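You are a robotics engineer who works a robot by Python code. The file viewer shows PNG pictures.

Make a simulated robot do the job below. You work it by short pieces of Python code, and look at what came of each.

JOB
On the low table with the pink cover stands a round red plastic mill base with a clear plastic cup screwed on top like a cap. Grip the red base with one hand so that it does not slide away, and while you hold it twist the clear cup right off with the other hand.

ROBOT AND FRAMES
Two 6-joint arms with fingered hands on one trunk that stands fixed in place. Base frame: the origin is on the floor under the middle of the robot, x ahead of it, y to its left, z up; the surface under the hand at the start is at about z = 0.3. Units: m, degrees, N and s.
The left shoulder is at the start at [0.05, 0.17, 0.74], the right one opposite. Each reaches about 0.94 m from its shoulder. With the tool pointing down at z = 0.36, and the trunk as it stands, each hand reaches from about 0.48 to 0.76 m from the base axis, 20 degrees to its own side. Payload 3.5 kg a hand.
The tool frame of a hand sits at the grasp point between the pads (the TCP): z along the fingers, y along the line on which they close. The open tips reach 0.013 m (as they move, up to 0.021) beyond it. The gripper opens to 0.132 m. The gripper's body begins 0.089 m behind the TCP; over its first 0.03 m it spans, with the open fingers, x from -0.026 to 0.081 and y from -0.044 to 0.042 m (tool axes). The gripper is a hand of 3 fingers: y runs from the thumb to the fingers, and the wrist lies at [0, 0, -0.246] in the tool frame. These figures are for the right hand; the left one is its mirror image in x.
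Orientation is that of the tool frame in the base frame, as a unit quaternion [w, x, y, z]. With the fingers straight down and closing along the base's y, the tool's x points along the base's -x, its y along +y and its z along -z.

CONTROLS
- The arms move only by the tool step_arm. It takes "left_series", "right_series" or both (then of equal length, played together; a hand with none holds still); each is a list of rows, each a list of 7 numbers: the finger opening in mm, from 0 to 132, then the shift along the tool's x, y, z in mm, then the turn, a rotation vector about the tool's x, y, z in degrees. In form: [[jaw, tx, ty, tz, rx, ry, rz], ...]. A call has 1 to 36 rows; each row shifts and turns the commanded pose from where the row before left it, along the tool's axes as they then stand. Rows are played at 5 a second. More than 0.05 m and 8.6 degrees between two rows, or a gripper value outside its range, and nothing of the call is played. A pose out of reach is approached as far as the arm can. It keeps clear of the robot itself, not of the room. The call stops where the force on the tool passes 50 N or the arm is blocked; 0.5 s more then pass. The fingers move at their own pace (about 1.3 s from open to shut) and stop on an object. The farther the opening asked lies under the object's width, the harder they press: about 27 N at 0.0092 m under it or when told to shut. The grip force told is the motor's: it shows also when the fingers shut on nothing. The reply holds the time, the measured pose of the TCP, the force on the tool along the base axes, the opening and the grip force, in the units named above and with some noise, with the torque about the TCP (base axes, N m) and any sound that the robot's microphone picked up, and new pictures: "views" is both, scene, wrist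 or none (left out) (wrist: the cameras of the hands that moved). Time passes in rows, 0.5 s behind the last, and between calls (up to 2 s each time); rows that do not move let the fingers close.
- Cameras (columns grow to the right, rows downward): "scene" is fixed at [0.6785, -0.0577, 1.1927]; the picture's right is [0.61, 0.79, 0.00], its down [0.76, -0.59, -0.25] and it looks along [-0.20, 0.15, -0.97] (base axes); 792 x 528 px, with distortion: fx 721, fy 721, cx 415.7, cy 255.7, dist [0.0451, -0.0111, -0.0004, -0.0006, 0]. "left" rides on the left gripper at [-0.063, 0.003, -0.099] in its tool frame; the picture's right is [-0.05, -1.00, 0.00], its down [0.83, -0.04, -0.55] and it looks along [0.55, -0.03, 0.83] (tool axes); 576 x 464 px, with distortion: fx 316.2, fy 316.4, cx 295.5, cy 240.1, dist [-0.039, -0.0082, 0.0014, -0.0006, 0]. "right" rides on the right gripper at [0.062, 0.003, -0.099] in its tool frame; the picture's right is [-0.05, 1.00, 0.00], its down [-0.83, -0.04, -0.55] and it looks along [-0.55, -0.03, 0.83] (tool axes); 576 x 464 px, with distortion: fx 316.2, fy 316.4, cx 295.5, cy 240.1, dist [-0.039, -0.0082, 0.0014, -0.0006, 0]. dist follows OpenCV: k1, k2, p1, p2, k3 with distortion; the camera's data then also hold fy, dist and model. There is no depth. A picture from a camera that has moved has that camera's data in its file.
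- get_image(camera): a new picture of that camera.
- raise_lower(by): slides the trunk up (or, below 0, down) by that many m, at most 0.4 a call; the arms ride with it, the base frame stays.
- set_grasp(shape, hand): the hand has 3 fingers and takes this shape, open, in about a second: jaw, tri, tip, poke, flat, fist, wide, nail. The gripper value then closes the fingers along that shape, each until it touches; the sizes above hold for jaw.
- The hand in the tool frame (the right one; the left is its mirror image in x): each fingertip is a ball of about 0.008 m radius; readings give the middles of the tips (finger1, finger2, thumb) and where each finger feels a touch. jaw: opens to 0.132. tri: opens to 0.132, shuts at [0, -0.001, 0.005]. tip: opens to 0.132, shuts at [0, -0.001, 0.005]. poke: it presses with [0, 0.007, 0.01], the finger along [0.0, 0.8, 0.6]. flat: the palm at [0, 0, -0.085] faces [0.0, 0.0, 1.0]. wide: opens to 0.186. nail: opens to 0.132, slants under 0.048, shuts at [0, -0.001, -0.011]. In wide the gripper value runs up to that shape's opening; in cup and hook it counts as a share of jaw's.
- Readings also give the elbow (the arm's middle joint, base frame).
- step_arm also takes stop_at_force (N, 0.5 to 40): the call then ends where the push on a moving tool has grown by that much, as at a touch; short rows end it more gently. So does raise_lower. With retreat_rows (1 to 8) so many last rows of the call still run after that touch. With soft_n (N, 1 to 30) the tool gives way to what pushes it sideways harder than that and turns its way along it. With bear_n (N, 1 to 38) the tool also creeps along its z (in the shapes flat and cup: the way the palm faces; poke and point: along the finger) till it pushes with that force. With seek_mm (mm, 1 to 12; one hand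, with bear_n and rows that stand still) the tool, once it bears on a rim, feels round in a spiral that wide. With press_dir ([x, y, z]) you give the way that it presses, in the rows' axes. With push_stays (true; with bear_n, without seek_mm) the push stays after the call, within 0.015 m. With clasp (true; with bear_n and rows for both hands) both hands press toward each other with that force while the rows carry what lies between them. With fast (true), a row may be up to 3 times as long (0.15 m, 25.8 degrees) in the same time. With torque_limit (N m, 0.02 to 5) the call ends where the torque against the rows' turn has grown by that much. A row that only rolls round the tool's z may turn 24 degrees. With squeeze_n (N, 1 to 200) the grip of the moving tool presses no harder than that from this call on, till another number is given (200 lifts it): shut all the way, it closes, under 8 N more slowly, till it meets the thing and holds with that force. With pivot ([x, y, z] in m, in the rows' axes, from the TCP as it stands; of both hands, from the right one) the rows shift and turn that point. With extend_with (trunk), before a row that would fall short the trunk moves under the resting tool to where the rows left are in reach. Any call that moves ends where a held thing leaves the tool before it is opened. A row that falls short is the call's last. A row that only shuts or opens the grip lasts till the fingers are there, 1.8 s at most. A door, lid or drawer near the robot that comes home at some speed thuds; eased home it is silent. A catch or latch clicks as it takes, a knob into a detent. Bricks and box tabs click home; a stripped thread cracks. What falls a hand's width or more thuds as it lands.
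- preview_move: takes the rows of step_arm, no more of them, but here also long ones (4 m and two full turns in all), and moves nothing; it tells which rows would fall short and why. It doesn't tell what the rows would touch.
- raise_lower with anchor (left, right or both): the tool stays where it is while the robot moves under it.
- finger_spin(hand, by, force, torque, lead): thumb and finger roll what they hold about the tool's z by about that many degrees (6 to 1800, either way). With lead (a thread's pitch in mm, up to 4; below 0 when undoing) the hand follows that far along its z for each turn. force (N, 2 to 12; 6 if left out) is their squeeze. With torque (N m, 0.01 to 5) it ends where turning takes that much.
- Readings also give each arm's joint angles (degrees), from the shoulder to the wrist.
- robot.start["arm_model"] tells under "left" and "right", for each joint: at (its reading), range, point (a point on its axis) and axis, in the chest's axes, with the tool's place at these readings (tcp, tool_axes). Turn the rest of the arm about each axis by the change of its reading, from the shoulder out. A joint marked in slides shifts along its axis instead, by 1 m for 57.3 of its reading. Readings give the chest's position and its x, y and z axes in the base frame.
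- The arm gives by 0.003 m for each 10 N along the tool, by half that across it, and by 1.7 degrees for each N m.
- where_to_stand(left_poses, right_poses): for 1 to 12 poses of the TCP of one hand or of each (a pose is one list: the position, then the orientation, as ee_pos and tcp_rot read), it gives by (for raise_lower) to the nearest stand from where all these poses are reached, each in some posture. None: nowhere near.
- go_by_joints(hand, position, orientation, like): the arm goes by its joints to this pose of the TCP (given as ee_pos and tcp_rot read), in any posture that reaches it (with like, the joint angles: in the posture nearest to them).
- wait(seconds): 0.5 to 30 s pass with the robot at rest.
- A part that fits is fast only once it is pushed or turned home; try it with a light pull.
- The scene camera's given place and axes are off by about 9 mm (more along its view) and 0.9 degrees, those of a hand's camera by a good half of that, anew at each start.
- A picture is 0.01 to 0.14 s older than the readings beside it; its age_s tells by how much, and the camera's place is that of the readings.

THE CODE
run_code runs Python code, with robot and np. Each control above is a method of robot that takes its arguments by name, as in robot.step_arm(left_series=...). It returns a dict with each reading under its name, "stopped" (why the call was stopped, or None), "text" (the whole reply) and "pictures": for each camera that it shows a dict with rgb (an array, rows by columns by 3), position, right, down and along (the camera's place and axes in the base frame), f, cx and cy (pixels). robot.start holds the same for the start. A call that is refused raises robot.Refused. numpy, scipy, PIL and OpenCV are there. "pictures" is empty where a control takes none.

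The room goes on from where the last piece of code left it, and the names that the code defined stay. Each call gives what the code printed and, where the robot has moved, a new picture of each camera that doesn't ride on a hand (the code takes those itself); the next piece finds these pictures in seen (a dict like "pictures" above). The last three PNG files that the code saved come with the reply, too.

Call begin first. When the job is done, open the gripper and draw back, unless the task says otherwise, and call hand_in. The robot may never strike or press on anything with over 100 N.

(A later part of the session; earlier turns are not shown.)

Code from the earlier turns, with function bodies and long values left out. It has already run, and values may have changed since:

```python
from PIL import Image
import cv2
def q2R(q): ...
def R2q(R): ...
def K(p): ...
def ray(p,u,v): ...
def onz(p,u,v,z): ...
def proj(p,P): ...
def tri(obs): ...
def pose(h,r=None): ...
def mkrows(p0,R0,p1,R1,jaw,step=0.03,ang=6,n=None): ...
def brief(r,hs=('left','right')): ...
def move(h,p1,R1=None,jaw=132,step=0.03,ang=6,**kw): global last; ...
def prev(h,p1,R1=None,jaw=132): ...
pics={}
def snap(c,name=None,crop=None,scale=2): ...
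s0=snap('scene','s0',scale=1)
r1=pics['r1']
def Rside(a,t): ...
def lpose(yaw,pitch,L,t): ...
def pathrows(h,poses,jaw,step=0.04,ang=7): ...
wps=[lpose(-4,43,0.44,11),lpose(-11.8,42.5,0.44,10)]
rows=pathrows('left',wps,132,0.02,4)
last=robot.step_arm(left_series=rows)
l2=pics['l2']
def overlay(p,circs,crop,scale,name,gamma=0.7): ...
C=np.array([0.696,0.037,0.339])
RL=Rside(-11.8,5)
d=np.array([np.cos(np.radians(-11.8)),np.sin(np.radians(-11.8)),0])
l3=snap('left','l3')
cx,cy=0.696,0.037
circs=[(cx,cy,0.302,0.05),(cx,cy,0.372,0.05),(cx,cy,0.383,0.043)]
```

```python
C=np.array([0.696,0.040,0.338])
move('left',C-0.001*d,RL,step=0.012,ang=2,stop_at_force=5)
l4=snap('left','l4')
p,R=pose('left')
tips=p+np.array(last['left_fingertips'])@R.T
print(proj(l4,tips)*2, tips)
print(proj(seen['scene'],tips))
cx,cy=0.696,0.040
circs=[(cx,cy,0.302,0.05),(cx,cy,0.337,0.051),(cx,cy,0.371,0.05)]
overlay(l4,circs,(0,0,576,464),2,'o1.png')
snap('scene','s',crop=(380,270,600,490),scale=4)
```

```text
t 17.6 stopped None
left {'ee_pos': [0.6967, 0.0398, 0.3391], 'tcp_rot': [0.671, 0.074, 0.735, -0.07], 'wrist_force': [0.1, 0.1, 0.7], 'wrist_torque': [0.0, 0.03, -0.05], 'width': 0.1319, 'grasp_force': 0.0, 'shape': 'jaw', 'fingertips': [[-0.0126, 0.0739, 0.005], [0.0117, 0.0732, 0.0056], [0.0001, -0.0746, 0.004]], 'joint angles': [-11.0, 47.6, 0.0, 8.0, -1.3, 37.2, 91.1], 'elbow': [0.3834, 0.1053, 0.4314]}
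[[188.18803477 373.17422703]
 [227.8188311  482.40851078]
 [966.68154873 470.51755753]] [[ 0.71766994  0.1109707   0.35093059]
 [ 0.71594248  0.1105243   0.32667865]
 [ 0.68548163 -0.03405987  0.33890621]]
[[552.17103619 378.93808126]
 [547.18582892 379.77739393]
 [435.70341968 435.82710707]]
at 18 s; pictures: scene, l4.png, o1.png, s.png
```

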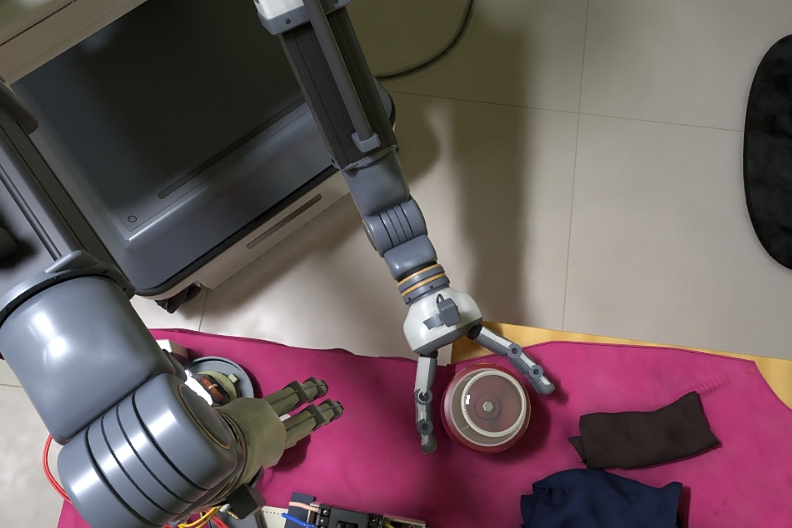

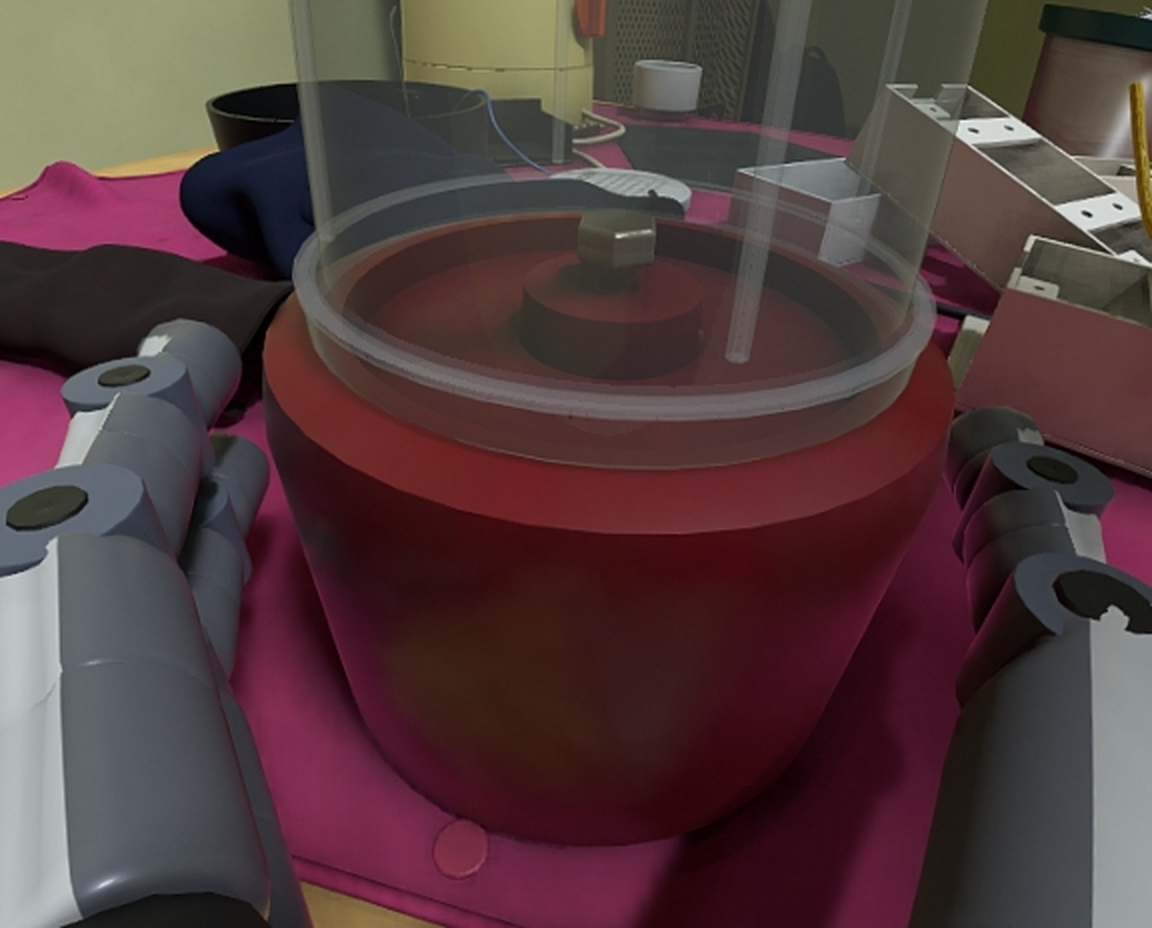

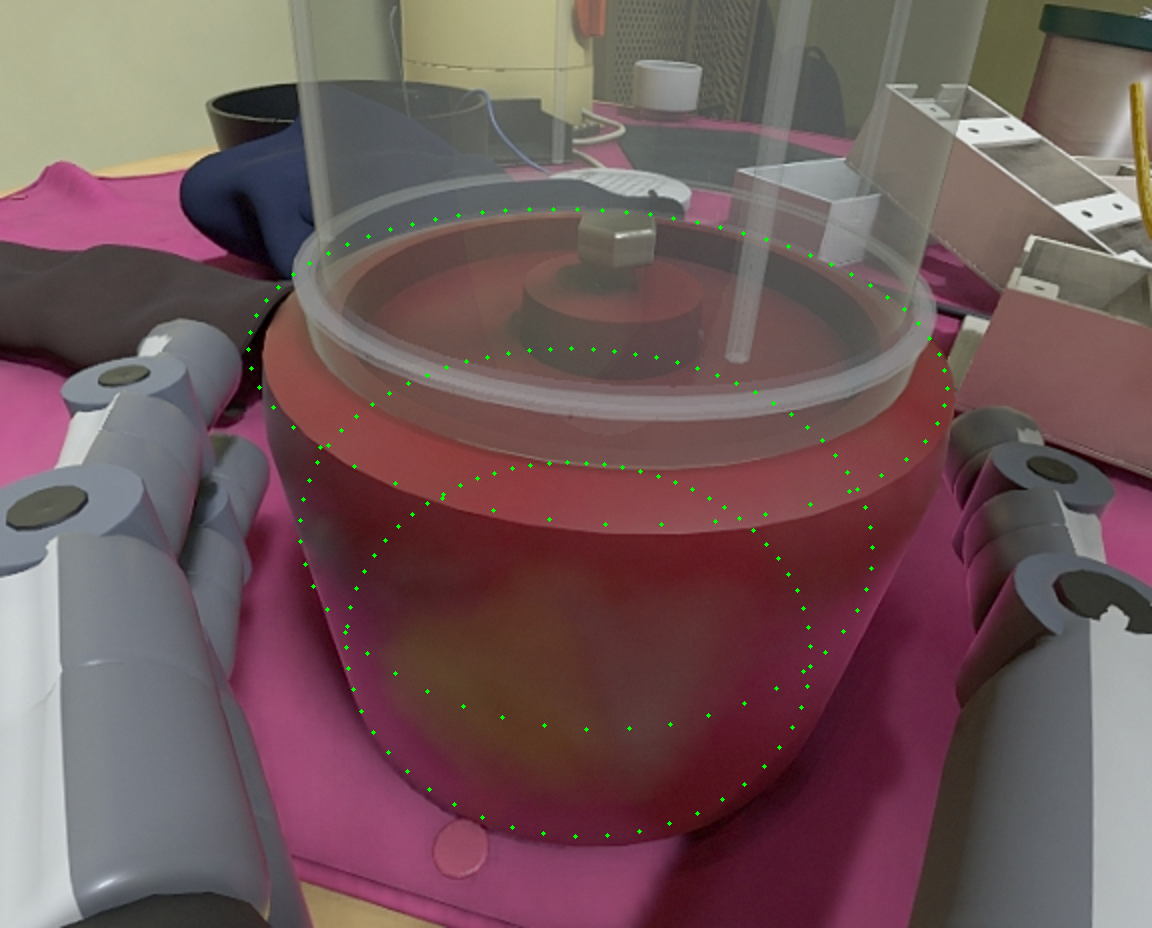

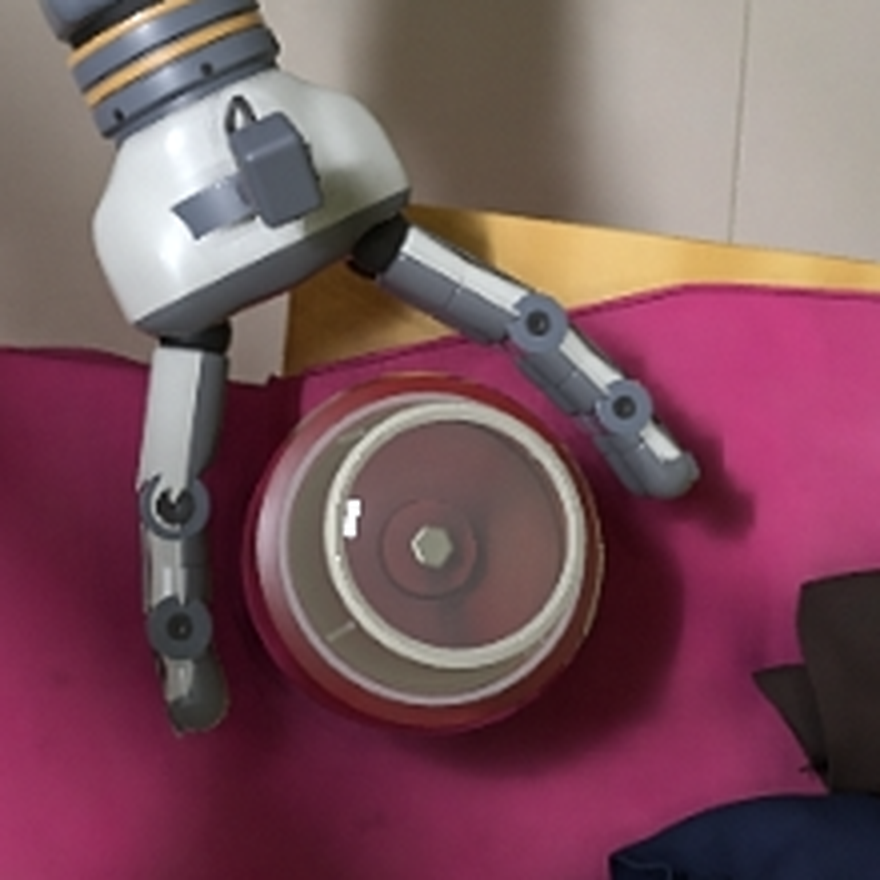

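```python
last=robot.step_arm(left_series=[[124,0,0,-1.5,0,0,0],[116,0,0,-1.5,0,0,0],[112,0,0,0,0,0,0]]);brief(last,('left',))
last=robot.step_arm(left_series=[[108,0,0,0,0,0,0],[104,0,0,0,0,0,0],[100,0,0,0,0,0,0],[96,0,0,0,0,0,0],[90,0,0,0,0,0,0],[90,0,0,0,0,0,0],[90,0,0,0,0,0,0]],squeeze_n=7);print(last['text'])
snap('left','l5')
snap('scene','s',crop=(380,270,600,490),scale=4)
```

```text
t 19.2 stopped None
left {'ee_pos': [0.6943, 0.0396, 0.3378], 'tcp_rot': [0.67, 0.075, 0.735, -0.071], 'wrist_force': [-0.7, -0.3, -0.7], 'wrist_torque': [0.0, -0.02, -0.03], 'width': 0.1095, 'grasp_force': 0.0, 'shape': 'jaw', 'fingertips': [[-0.012, 0.0602, 0.0058], [0.0123, 0.0602, 0.0062], [-0.0002, -0.0614, 0.0051]], 'joint angles': [-11.1, 47.3, 0.0, 7.9, -1.1, 37.5, 91.0], 'elbow': [0.3838, 0.1052, 0.4271]}
time: 22.3
left_ee_pos: [0.694, 0.0401, 0.3381]
left_tcp_rot: [0.671, 0.075, 0.734, -0.071]
left_wrist_force: [0.4, 0.5, -0.5]
left_mean force: [0.19, -0.02, 0.01]
left_wrist_torque: [0.0, 0.01, -0.02]
left_width: 0.0946
left_grasp_force: 7.1
left_shape: jaw
left_fingertips: [[-0.0115, 0.0546, 0.0048], [0.0122, 0.0557, 0.0055], [0.0006, -0.0562, 0.0036]]
left_touch: [[-0.0112, 0.0488, 0.0049], [0.0117, 0.0484, 0.0049], [-0.0005, -0.0494, 0.0054]]
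left_joint angles: [-11.1, 47.3, 0.0, 7.9, -1.2, 37.6, 91.1]
left_elbow: [0.3838, 0.1052, 0.4271]
right_ee_pos: [0.5993, -0.1601, 0.5596]
right_tcp_rot: [0.0, 0.0, 1.0, 0.0]
right_wrist_force: [-0.5, -0.1, -0.1]
right_mean force: [-0.03, -0.05, -0.02]
right_wrist_torque: [0.0, 0.0, 0.03]
right_width: 0.1319
right_grasp_force: 0.0
right_shape: jaw
right_fingertips: [[0.0128, 0.0736, 0.0057], [-0.0117, 0.0743, 0.0049], [0.0003, -0.0748, 0.0045]]
right_joint angles: [-1.1, 97.1, 0.0, 7.6, 0.0, -97.1, -89.0]
right_elbow: [0.499, -0.162, 0.7966]
left joints allow a turn about the tool's z of: [260.0, -80.0]
trunk travel left (down, up): [-0.225, 0.485]
chest position: [0.0021, -0.0006, 0.7395]
chest axes: [[1.0, 0.0, -0.001], [0.0, 1.0, 0.0001], [0.001, -0.0001, 1.0]]
at 22 s; pictures: scene, l5.png, s.png
```

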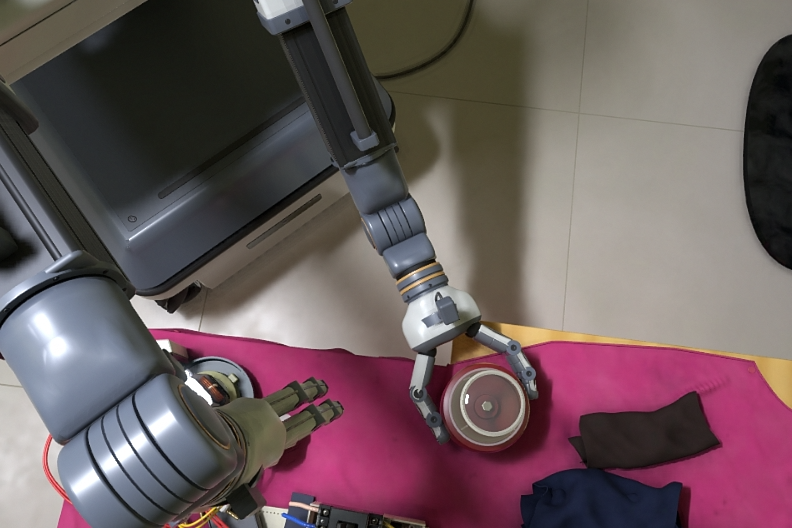

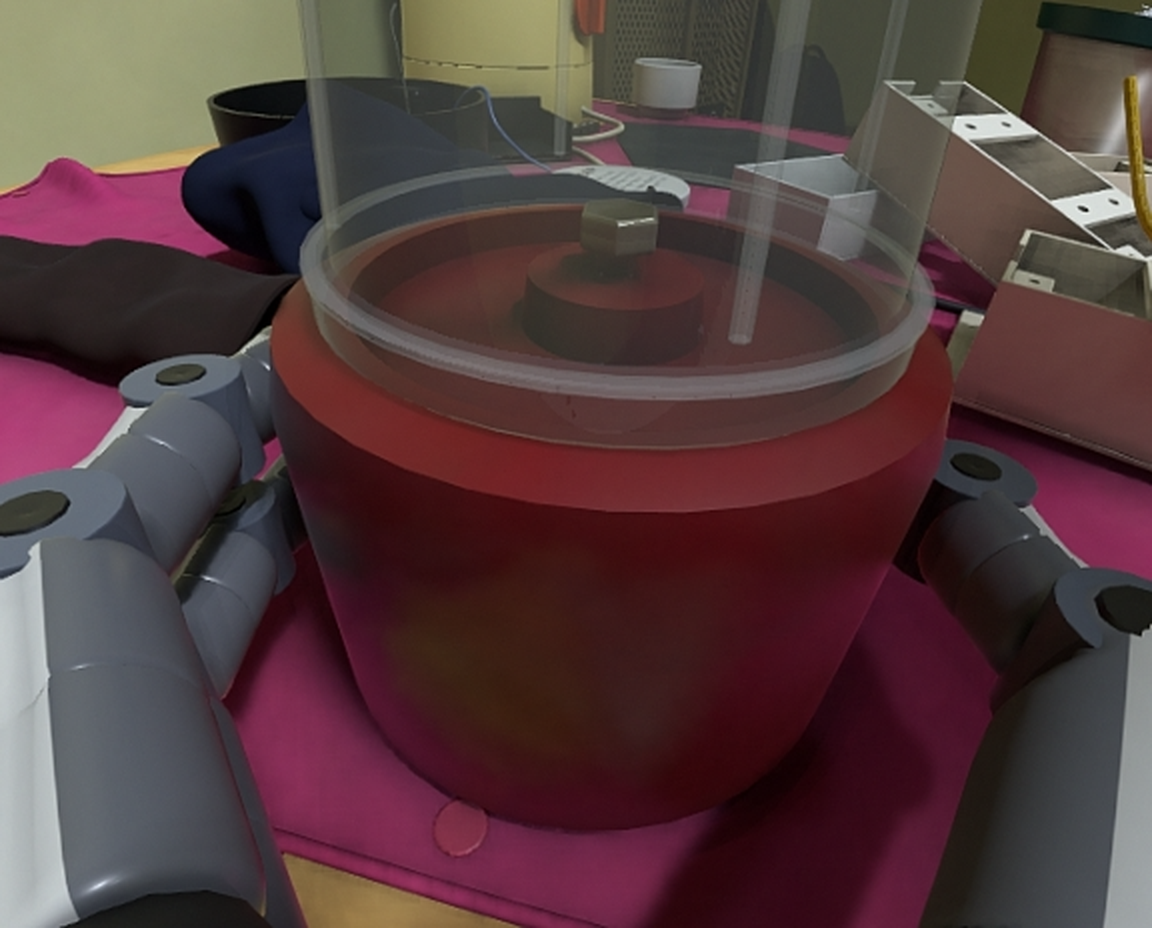

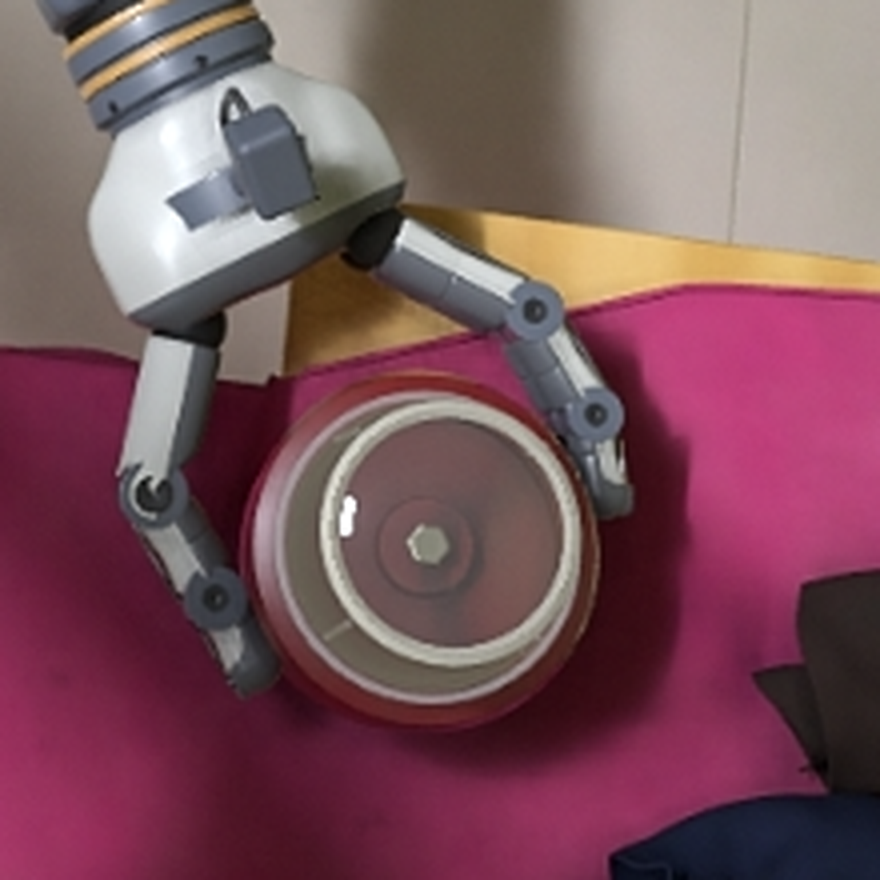

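```python
last=robot.step_arm(left_series=[[80,0,0,0,0,0,0]]*4,squeeze_n=200);brief(last,('left',))
def Rdown(az):
    # right hand, camera (tool x) toward azimuth az
    a=np.radians(az);x=np.array([np.cos(a),np.sin(a),0]);z=np.array([0,0,-1.])
    return np.stack([x,np.cross(z,x),z],1)
prev('right',[0.697,0.039,0.52],Rdown(180))
prev('right',[0.697,0.039,0.41],Rdown(180))
```

```text
t 23.2 stopped None
left {'ee_pos': [0.6929, 0.0423, 0.3384], 'tcp_rot': [0.675, 0.076, 0.731, -0.07], 'wrist_force': [0.0, -0.4, 0.3], 'mean force': [0.01, -0.15, 0.19], 'wrist_torque': [0.0, -0.02, 0.02], 'width': 0.0906, 'grasp_force': 27.6, 'shape': 'jaw', 'fingertips': [[-0.0115, 0.0546, 0.0048], [0.0122, 0.0549, 0.0054], [-0.0002, -0.0543, 0.0039]], 'touch': [[-0.0108, 0.0498, 0.0048], [0.0126, 0.0495, 0.0045], [0.0005, -0.048, 0.0043]], 'joint angles': [-11.1, 47.1, 0.0, 8.0, -1.1, 38.3, 90.8], 'elbow': [0.3819, 0.1062, 0.426]}
every row is in reach
right fingertips at the last pose, as now bent (base frame): [[0.684, 0.113, 0.515], [0.708, 0.113, 0.515], [0.696, -0.036, 0.516]]
every row is in reach
right fingertips at the last pose, as now bent (base frame): [[0.684, 0.113, 0.405], [0.708, 0.113, 0.405], [0.696, -0.036, 0.406]]
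at 23 s; pictures: scene
```

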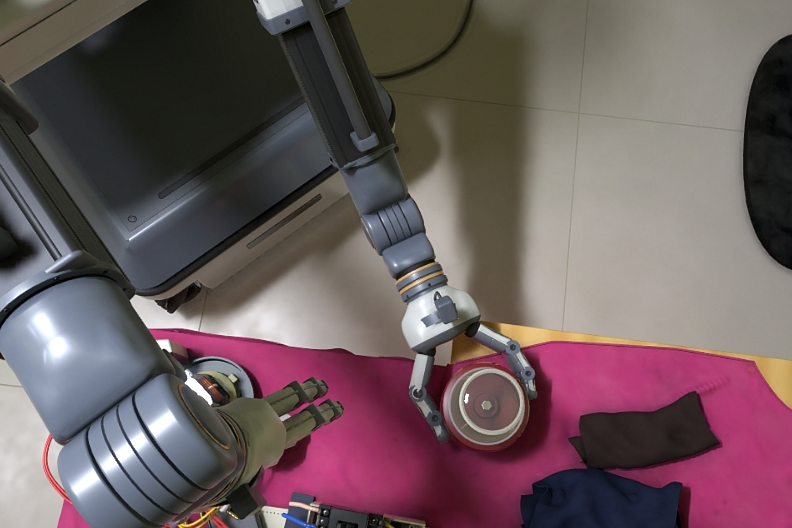

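```python
move('right',[0.697,0.040,0.50],Rdown(180),step=0.025,stop_at_force=None) if False else move('right',[0.697,0.040,0.50],Rdown(180),step=0.025)
views=[snap('right','ra')]
for az,n in ((90,'rb'),(0,'rc')):
    move('right',[0.697,0.040,0.50],Rdown(az),ang=8)
    views.append(snap('right',n))
```

```text
t 25.7 stopped None
right {'ee_pos': [0.6961, 0.0387, 0.4991], 'tcp_rot': [-0.002, 0.0, 1.0, -0.001], 'wrist_force': [0.5, -0.4, -0.1], 'wrist_torque': [-0.01, -0.02, 0.0], 'width': 0.1319, 'grasp_force': 0.1, 'shape': 'jaw', 'fingertips': [[0.0128, 0.0736, 0.0057], [-0.0117, 0.0743, 0.0049], [0.0003, -0.0748, 0.0045]], 'joint angles': [-18.0, 90.5, 0.0, 14.9, -0.1, -90.6, -72.0], 'elbow': [0.6025, 0.0093, 0.7448]}
t 28.6 stopped None
right {'ee_pos': [0.6971, 0.0413, 0.5], 'tcp_rot': [-0.001, 0.706, 0.708, 0.001], 'wrist_force': [0.2, 0.4, 1.3], 'wrist_torque': [0.03, 0.01, 0.02], 'width': 0.1319, 'grasp_force': 0.0, 'shape': 'jaw', 'fingertips': [[0.0128, 0.0736, 0.0057], [-0.0117, 0.0743, 0.0049], [0.0003, -0.0748, 0.0045]], 'joint angles': [-18.1, 90.6, 0.0, 14.9, 0.1, -90.6, 18.1], 'elbow': [0.6014, 0.0099, 0.7503]}
t 31.4 stopped None
right {'ee_pos': [0.6978, 0.0396, 0.5], 'tcp_rot': [-0.001, 1.0, -0.002, 0.002], 'wrist_force': [-0.5, -0.7, 0.1], 'wrist_torque': [0.0, 0.01, 0.0], 'width': 0.1319, 'grasp_force': 0.1, 'shape': 'jaw', 'fingertips': [[0.0128, 0.0736, 0.0057], [-0.0117, 0.0743, 0.0049], [0.0003, -0.0748, 0.0045]], 'joint angles': [-18.0, 90.7, 0.0, 14.8, 0.0, -90.4, 108.2], 'elbow': [0.6001, 0.0125, 0.7476]}
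at 31 s; pictures: scene, ra.png, rb.png, rc.png
```

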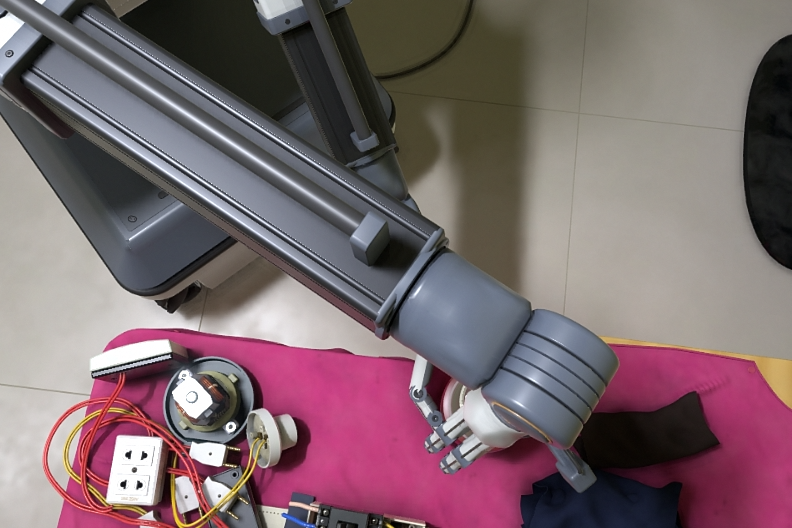

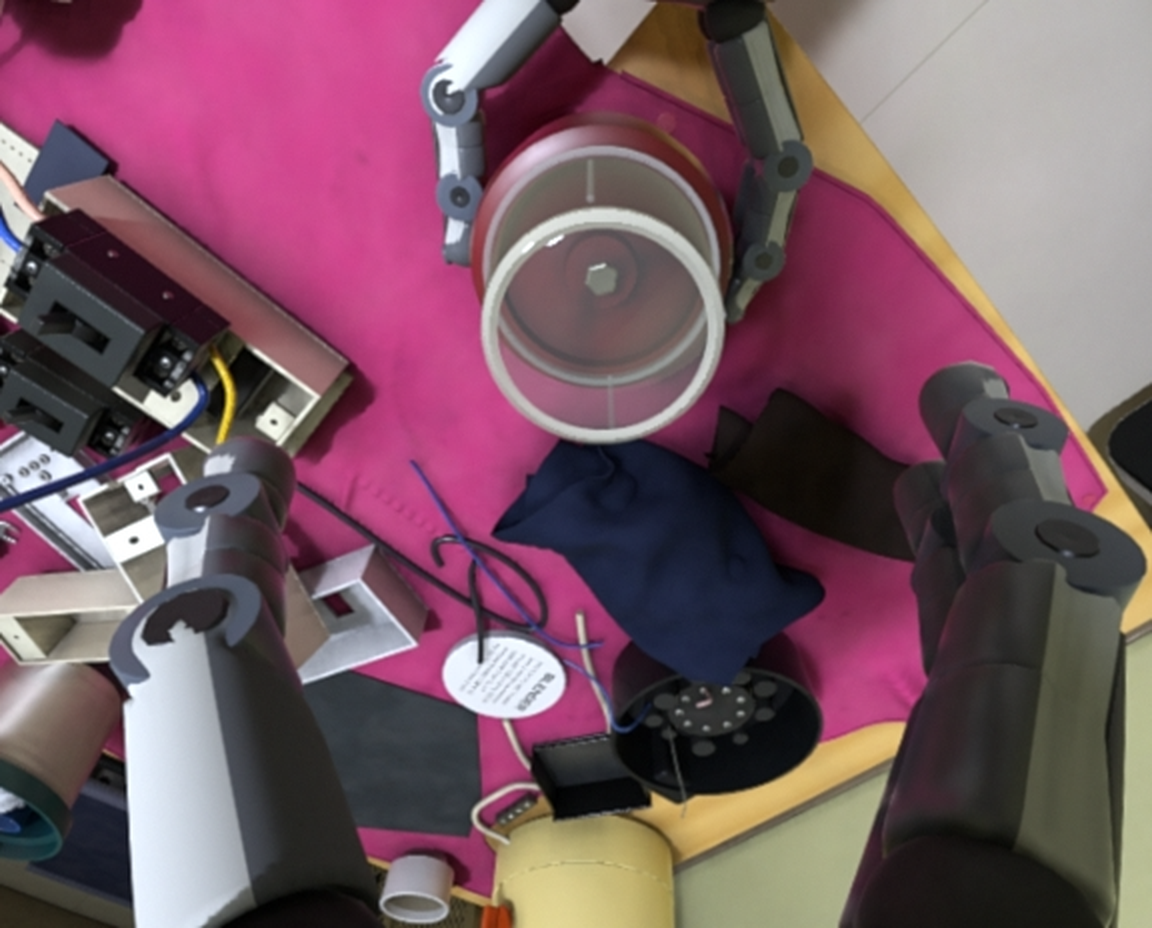

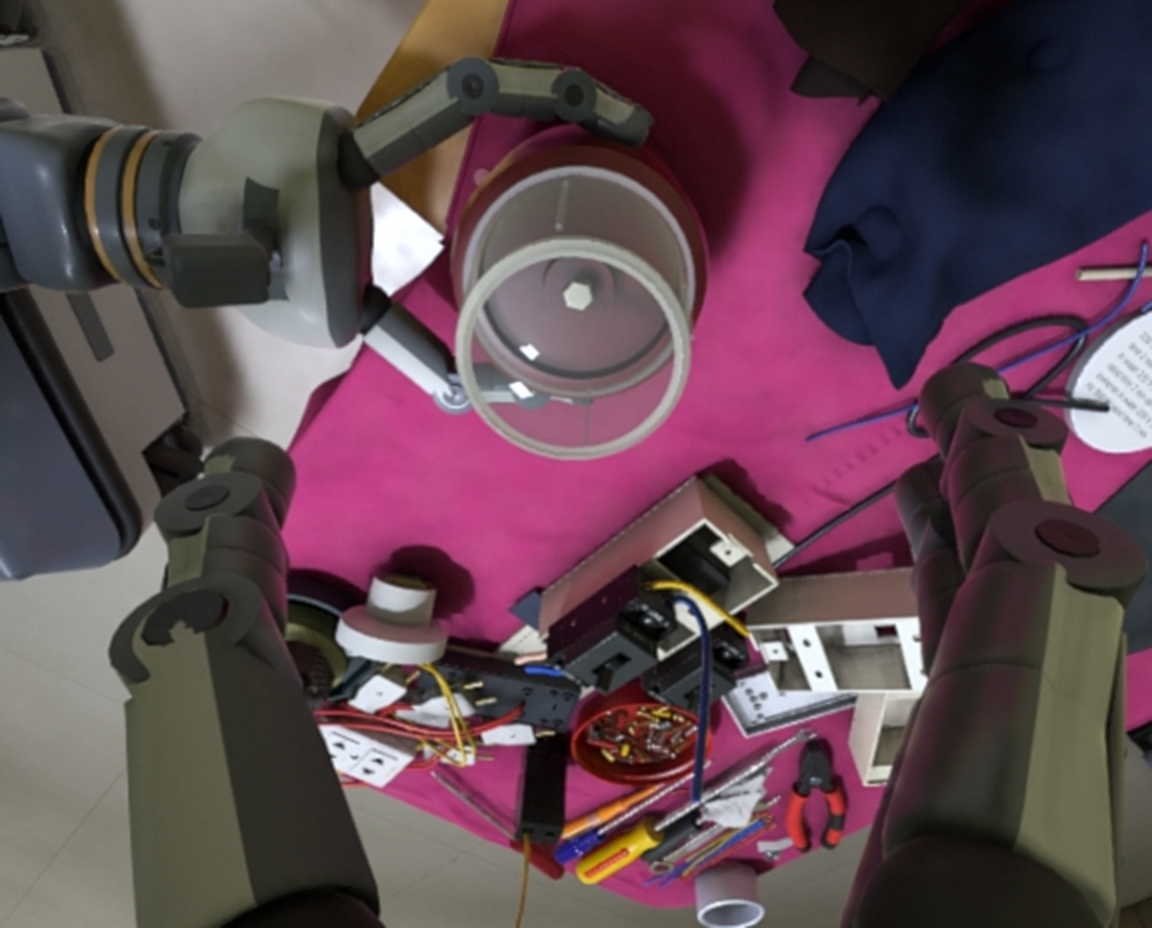

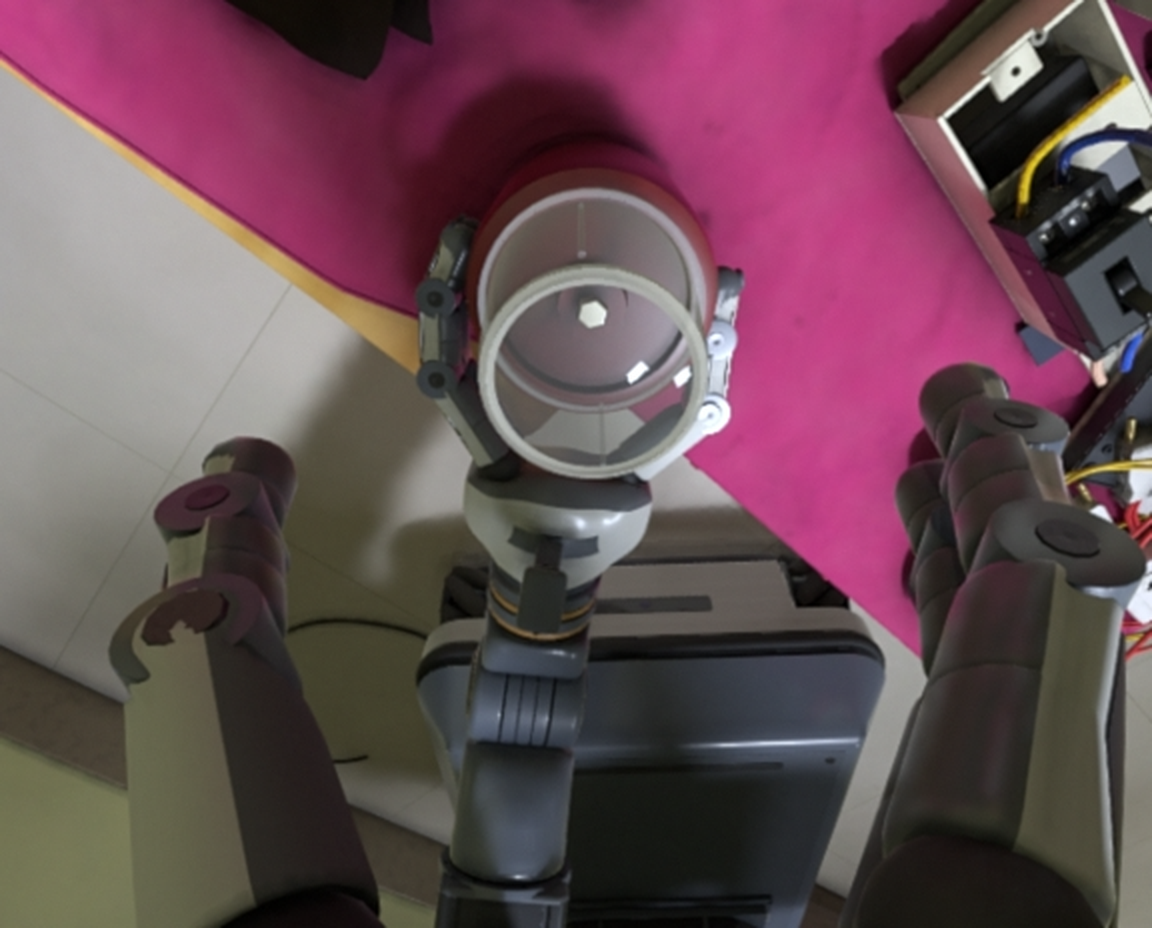

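```python
h2=lambda u,v:(u/2-.25,v/2-.25)
print('nut',tri([(views[0],*h2(600,278)),(views[1],*h2(577,296)),(views[2],*h2(592,314))]))
print('nut ac',tri([(views[0],*h2(600,278)),(views[2],*h2(592,314))]))
rim=[[(482,328),(724,325),(603,207),(603,444)],[(456,350),(692,348),(574,238),(578,459)],[(479,375),(707,370),(592,265),(594,479)]]
from scipy.optimize import least_squares
def res(x):
    out=[]
    for p,pts in zip(views,rim):
        for u,v in pts:
            P=onz(p,*h2(u,v),x[2]);out.append(np.hypot(P[0]-x[0],P[1]-x[1])-x[3])
    return out
f=least_squares(res,[.695,.04,.44,.035]);print(f.x,np.round(f.fun,4))
for p,pts in zip(views,rim):
    P=np.array([onz(p,*h2(u,v),f.x[2]) for u,v in pts]);print(P.mean(0))
```

```text
nut [0.69146582 0.04112275 0.39782329]
nut ac [0.69099544 0.04122843 0.39752177]
[0.69132164 0.04113516 0.45007173 0.02955301] [-0.0021  0.0017  0.0011 -0.0002 -0.0013  0.0012 -0.0001 -0.0002 -0.0023
  0.0016 -0.0003  0.0008]
[0.68933524 0.04313756 0.45007173]
[0.69285568 0.04250236 0.45007173]
[0.69205897 0.03914709 0.45007173]
at 31 s; pictures: none, as the robot has not moved
```

```python
A=np.array([0.6912,0.0412])
move('right',[*A,0.49],Rdown(-52),jaw=108,ang=8)
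move('right',[*A,0.445],Rdown(-52),jaw=108,step=0.01,stop_at_force=5)
snap('right','rd');snap('left','l6')
```

```text
t 33.3 stopped None
right {'ee_pos': [0.691, 0.0416, 0.4924], 'tcp_rot': [0.0, 0.9, -0.436, 0.0], 'wrist_force': [0.0, 0.0, 0.0], 'wrist_torque': [0.01, -0.02, 0.01], 'width': 0.1047, 'grasp_force': 0.0, 'shape': 'jaw', 'fingertips': [[0.0125, 0.062, 0.0049], [-0.0122, 0.0613, 0.0048], [-0.0001, -0.0631, 0.0042]], 'joint angles': [-18.3, 89.9, 0.0, 14.5, 0.0, -89.9, 160.1], 'elbow': [0.5959, 0.0103, 0.7385]}
t 35.5 stopped None
right {'ee_pos': [0.6898, 0.0376, 0.4443], 'tcp_rot': [0.002, 0.898, -0.439, 0.0], 'wrist_force': [-0.7, -1.0, -0.3], 'wrist_torque': [0.04, 0.0, -0.01], 'width': 0.105, 'grasp_force': 0.0, 'shape': 'jaw', 'fingertips': [[0.0125, 0.062, 0.0049], [-0.0122, 0.0613, 0.0048], [-0.0001, -0.0631, 0.0042]], 'joint angles': [-18.2, 85.9, 0.0, 14.6, -0.2, -86.0, 160.3], 'elbow': [0.5938, 0.0073, 0.6991]}
at 36 s; pictures: scene, rd.png, l6.png
```

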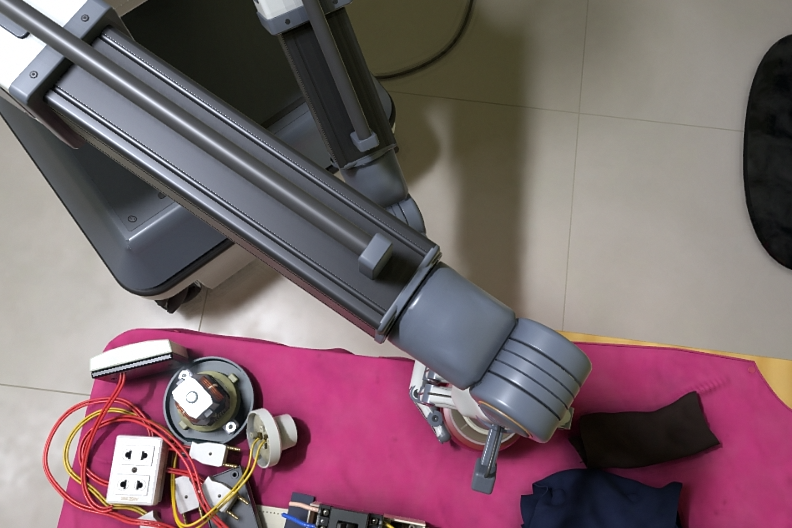

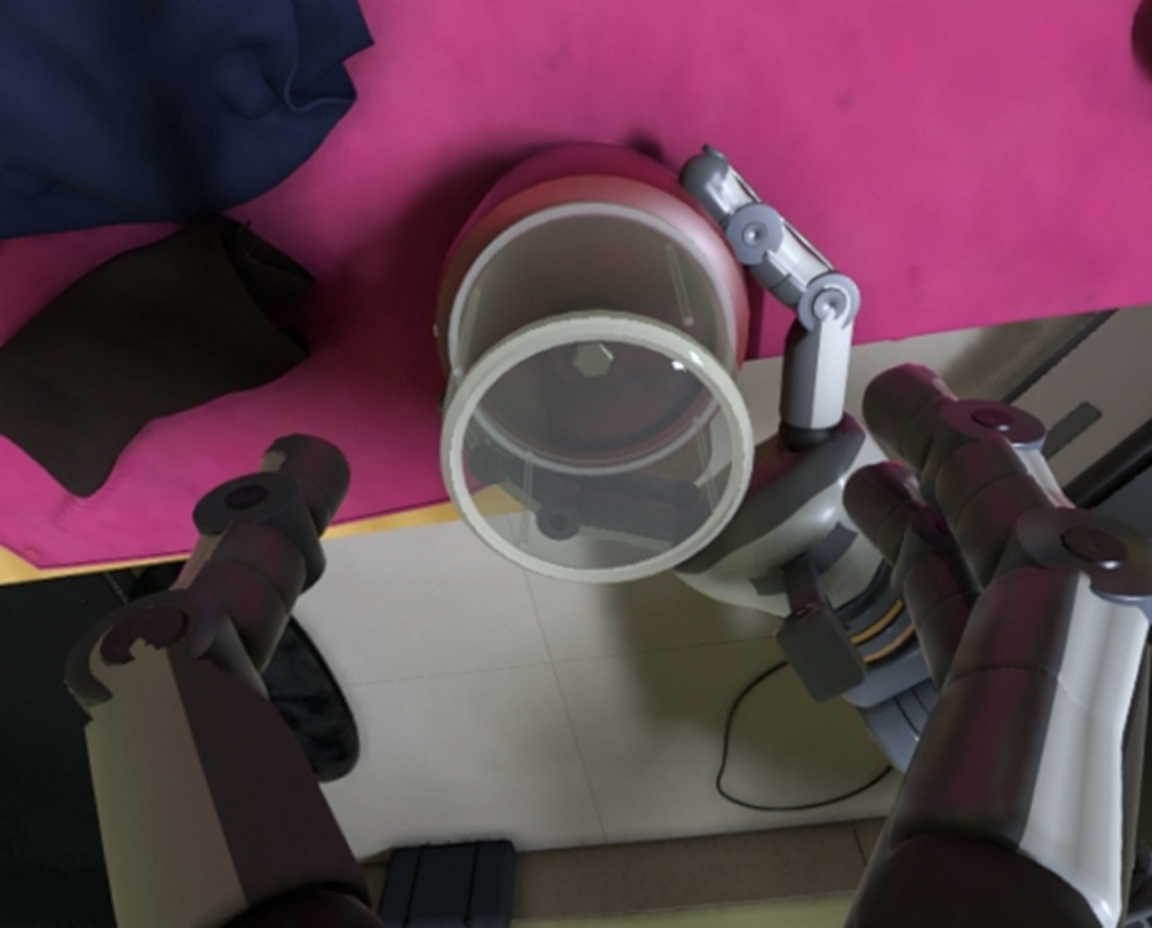

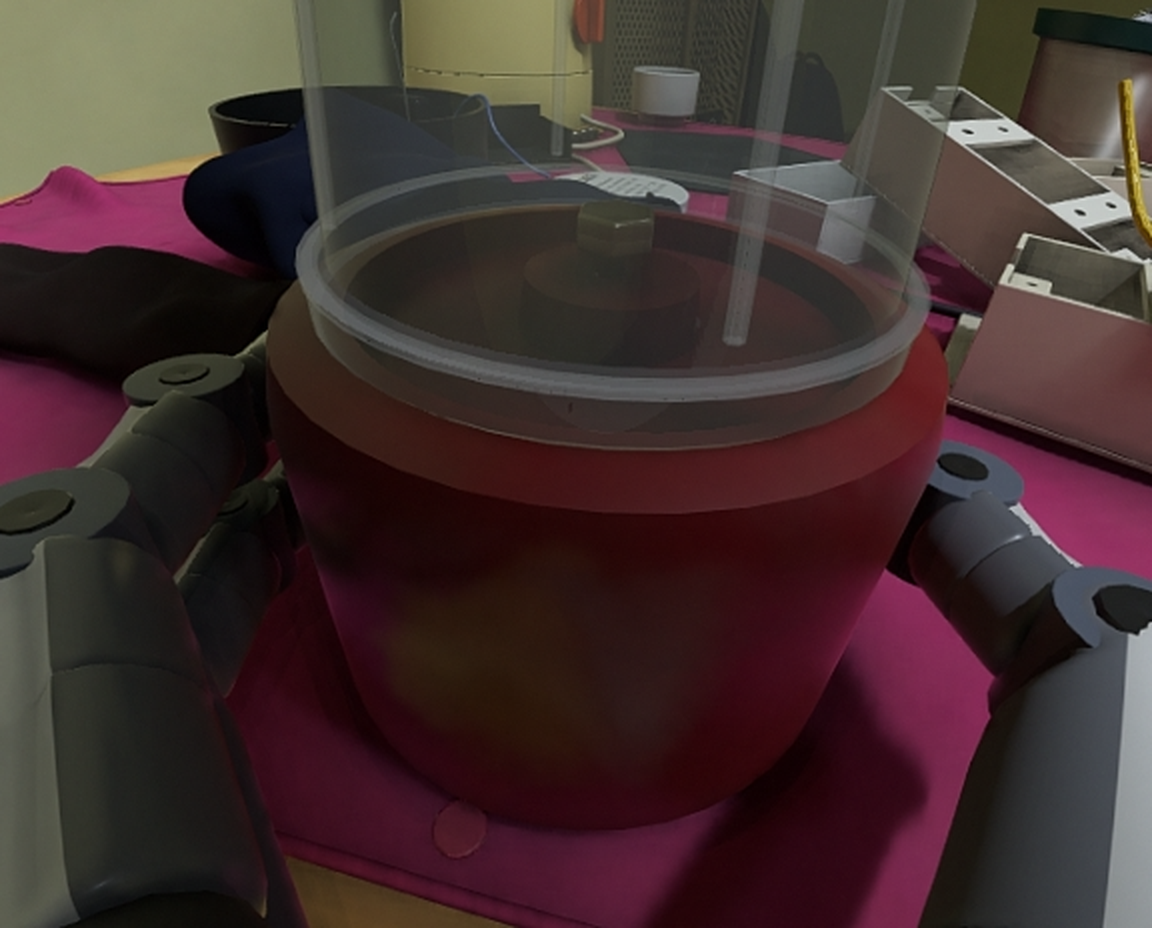

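```python
last=robot.wait(seconds=0.5);brief(last,('right',))
move('right',[*A,0.412],Rdown(-52),jaw=100,step=0.008,stop_at_force=4)
snap('right','re');snap('left','l7')
```

```text
t 36.0 stopped None
right {'ee_pos': [0.6897, 0.0376, 0.4446], 'tcp_rot': [0.003, 0.898, -0.439, 0.0], 'wrist_force': [-0.4, -0.6, 0.5], 'mean force': [0.0, -0.11, -0.28], 'wrist_torque': [0.0, 0.03, -0.02], 'width': 0.105, 'grasp_force': 0.1, 'shape': 'jaw', 'fingertips': [[0.0125, 0.062, 0.0049], [-0.0122, 0.0613, 0.0048], [-0.0001, -0.0631, 0.0042]], 'joint angles': [-18.2, 86.0, 0.0, 14.6, -0.2, -86.0, 160.3], 'elbow': [0.5938, 0.0073, 0.6991]}
t 37.8 stopped None
right {'ee_pos': [0.6924, 0.0441, 0.4108], 'tcp_rot': [-0.003, 0.899, -0.439, 0.002], 'wrist_force': [0.5, -0.6, 0.4], 'wrist_torque': [0.0, -0.05, 0.03], 'width': 0.0983, 'grasp_force': 0.0, 'shape': 'jaw', 'fingertips': [[0.0114, 0.0589, 0.0047], [-0.0122, 0.0581, 0.0052], [-0.0006, -0.0593, 0.0041]], 'joint angles': [-18.4, 83.1, 0.0, 14.9, 0.1, -82.8, 160.5], 'elbow': [0.5967, 0.0082, 0.6722]}
at 38 s; pictures: scene, re.png, l7.png
```

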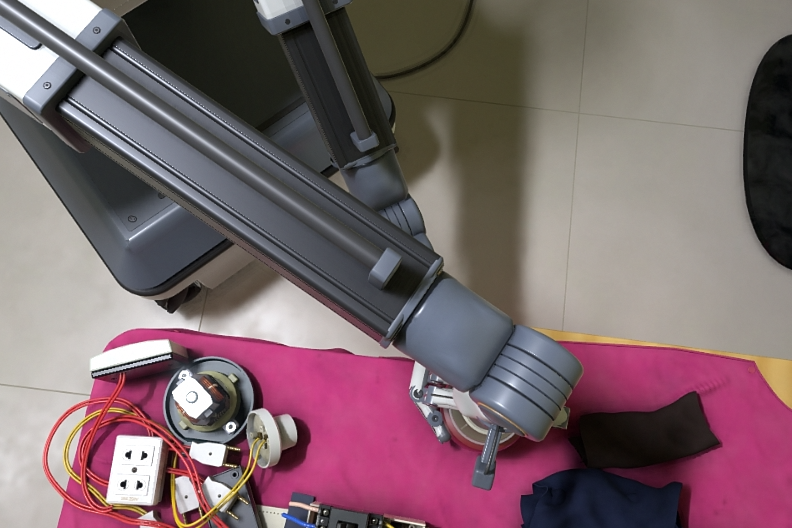

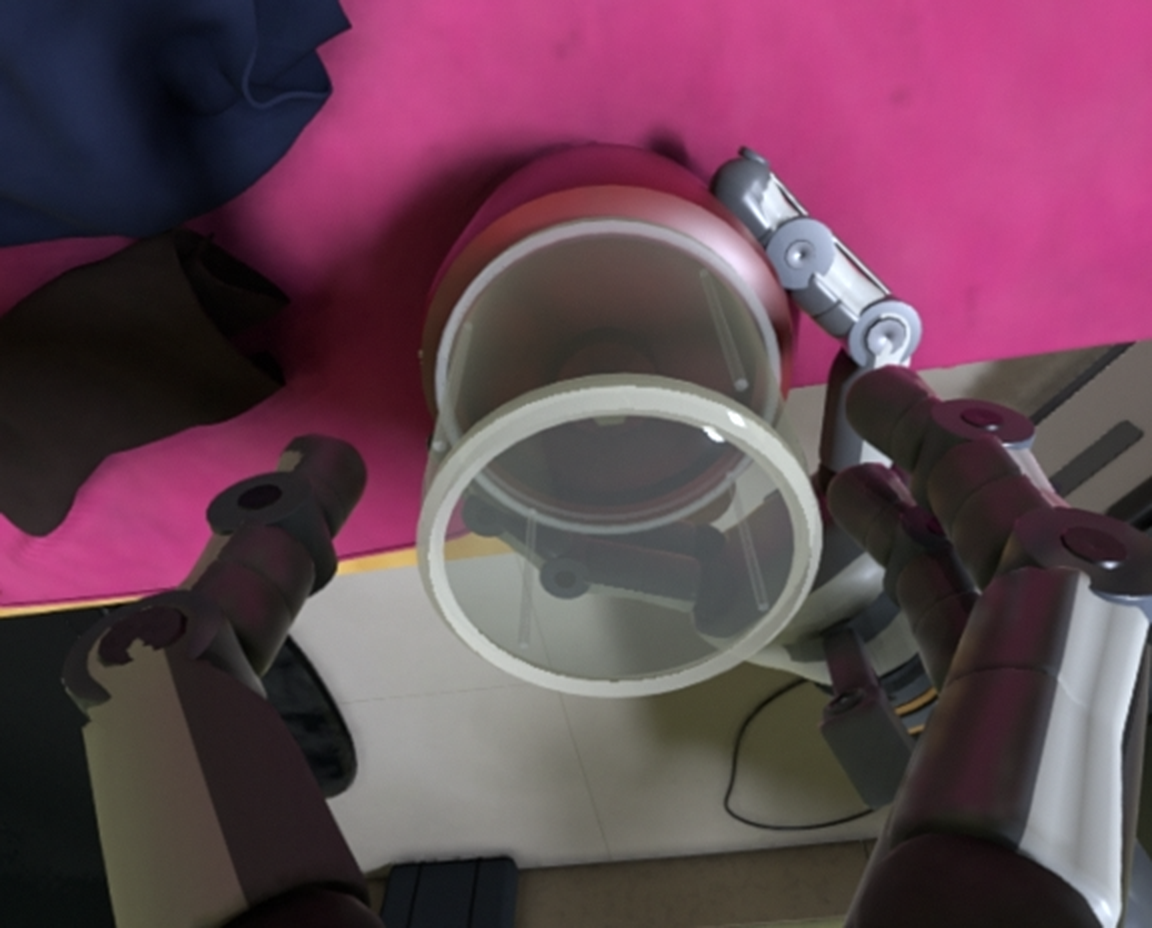

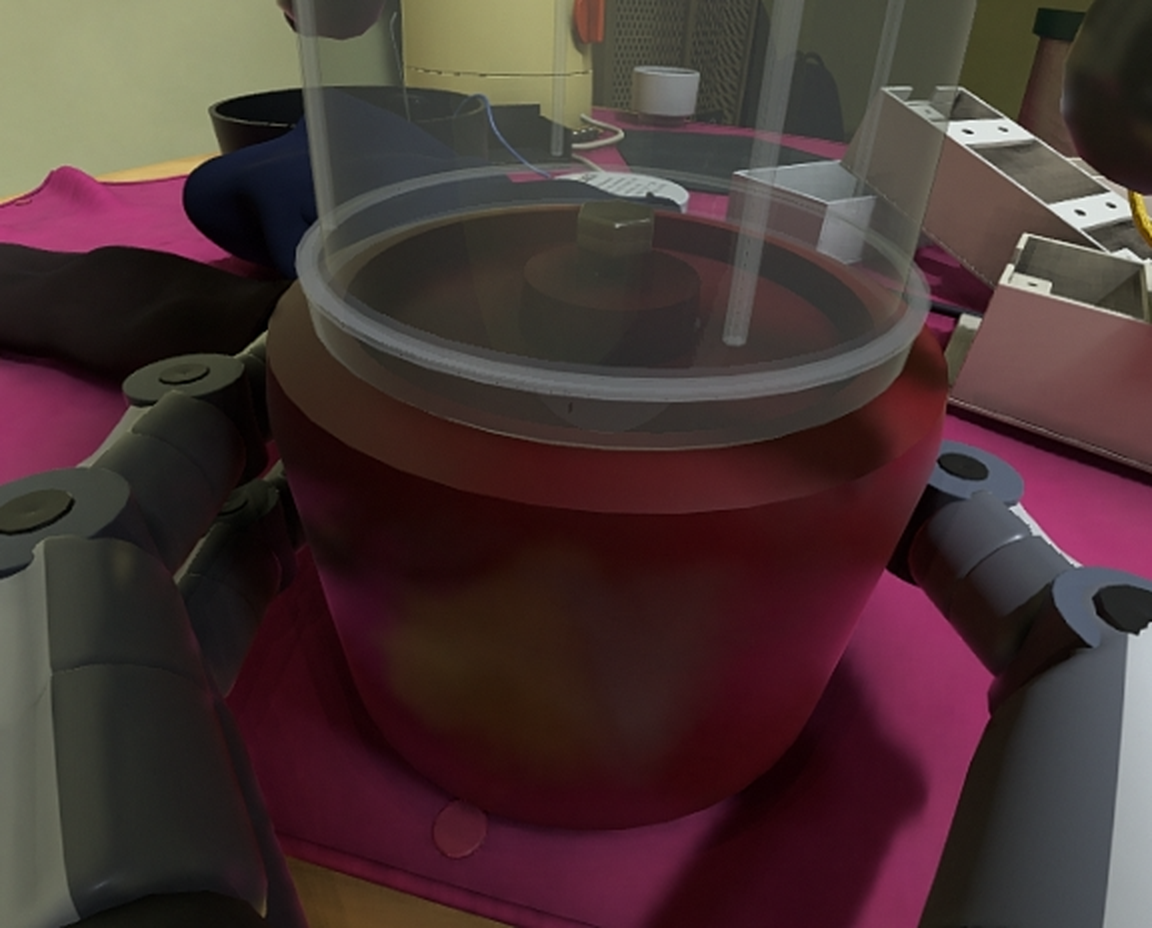

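```python
def nudge(h,dv,jaw,n=1,still=2,**kw):
    global last
    p,R=pose(h);t=R.T@np.array(dv,float)/n
    last=robot.step_arm(**{h+'_series':[[jaw,*map(float,t),0,0,0]]*n+[[jaw,0,0,0,0,0,0]]*still},**kw)
    return last
nudge('right',[-1.2,-3,0],92);brief(last,('right',))
last=robot.step_arm(right_series=[[j,0,0,0,0,0,0] for j in (86,80,74,68,60,60,60,60)],squeeze_n=7);brief(last)
snap('right','re');snap('left','l7')
```

```text
t 38.7 stopped None
right {'ee_pos': [0.6904, 0.0424, 0.4096], 'tcp_rot': [-0.003, 0.899, -0.439, 0.002], 'wrist_force': [0.3, 0.1, 0.6], 'mean force': [-0.4, -0.49, 0.28], 'wrist_torque': [-0.02, -0.02, -0.04], 'width': 0.087, 'grasp_force': 0.1, 'shape': 'jaw', 'fingertips': [[0.0121, 0.0489, 0.0061], [-0.0122, 0.0485, 0.0058], [0.0, -0.0508, 0.0052]], 'joint angles': [-18.2, 83.1, 0.0, 14.8, 0.1, -82.8, 160.4], 'elbow': [0.5947, 0.0102, 0.6685]}
t 41.3 stopped None
left {'ee_pos': [0.6934, 0.0424, 0.3385], 'tcp_rot': [0.674, 0.076, 0.732, -0.07], 'wrist_force': [1.5, -0.9, -0.7], 'mean force': [0.08, 0.17, 0.16], 'wrist_torque': [-0.02, 0.03, -0.01], 'width': 0.0906, 'grasp_force': 26.4, 'shape': 'jaw', 'fingertips': [[-0.0115, 0.0546, 0.0048], [0.0122, 0.0549, 0.0054], [-0.0002, -0.0543, 0.0039]], 'touch': [[-0.0112, 0.0497, 0.0049], [0.0125, 0.0501, 0.0048], [0.0001, -0.0465, 0.0042]], 'joint angles': [-11.1, 47.2, 0.0, 8.0, -1.1, 38.2, 90.8], 'elbow': [0.3819, 0.1062, 0.426]}
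right {'ee_pos': [0.6904, 0.0424, 0.4095], 'tcp_rot': [-0.002, 0.899, -0.439, 0.001], 'wrist_force': [0.3, -0.5, 0.0], 'mean force': [0.03, -0.05, 0.06], 'wrist_torque': [0.0, -0.01, -0.01], 'width': 0.0672, 'grasp_force': 7.2, 'shape': 'jaw', 'fingertips': [[0.0123, 0.0411, 0.0051], [-0.0121, 0.0415, 0.0046], [-0.0001, -0.0445, 0.0042]], 'touch': [[0.0087, 0.0345, 0.006], [-0.0101, 0.035, 0.0062], [-0.0009, -0.0367, 0.0055]], 'joint angles': [-18.2, 83.1, 0.0, 14.8, 0.1, -82.8, 160.4], 'elbow': [0.5947, 0.0102, 0.6685]}
at 41 s; pictures: scene, re.png, l7.png
```

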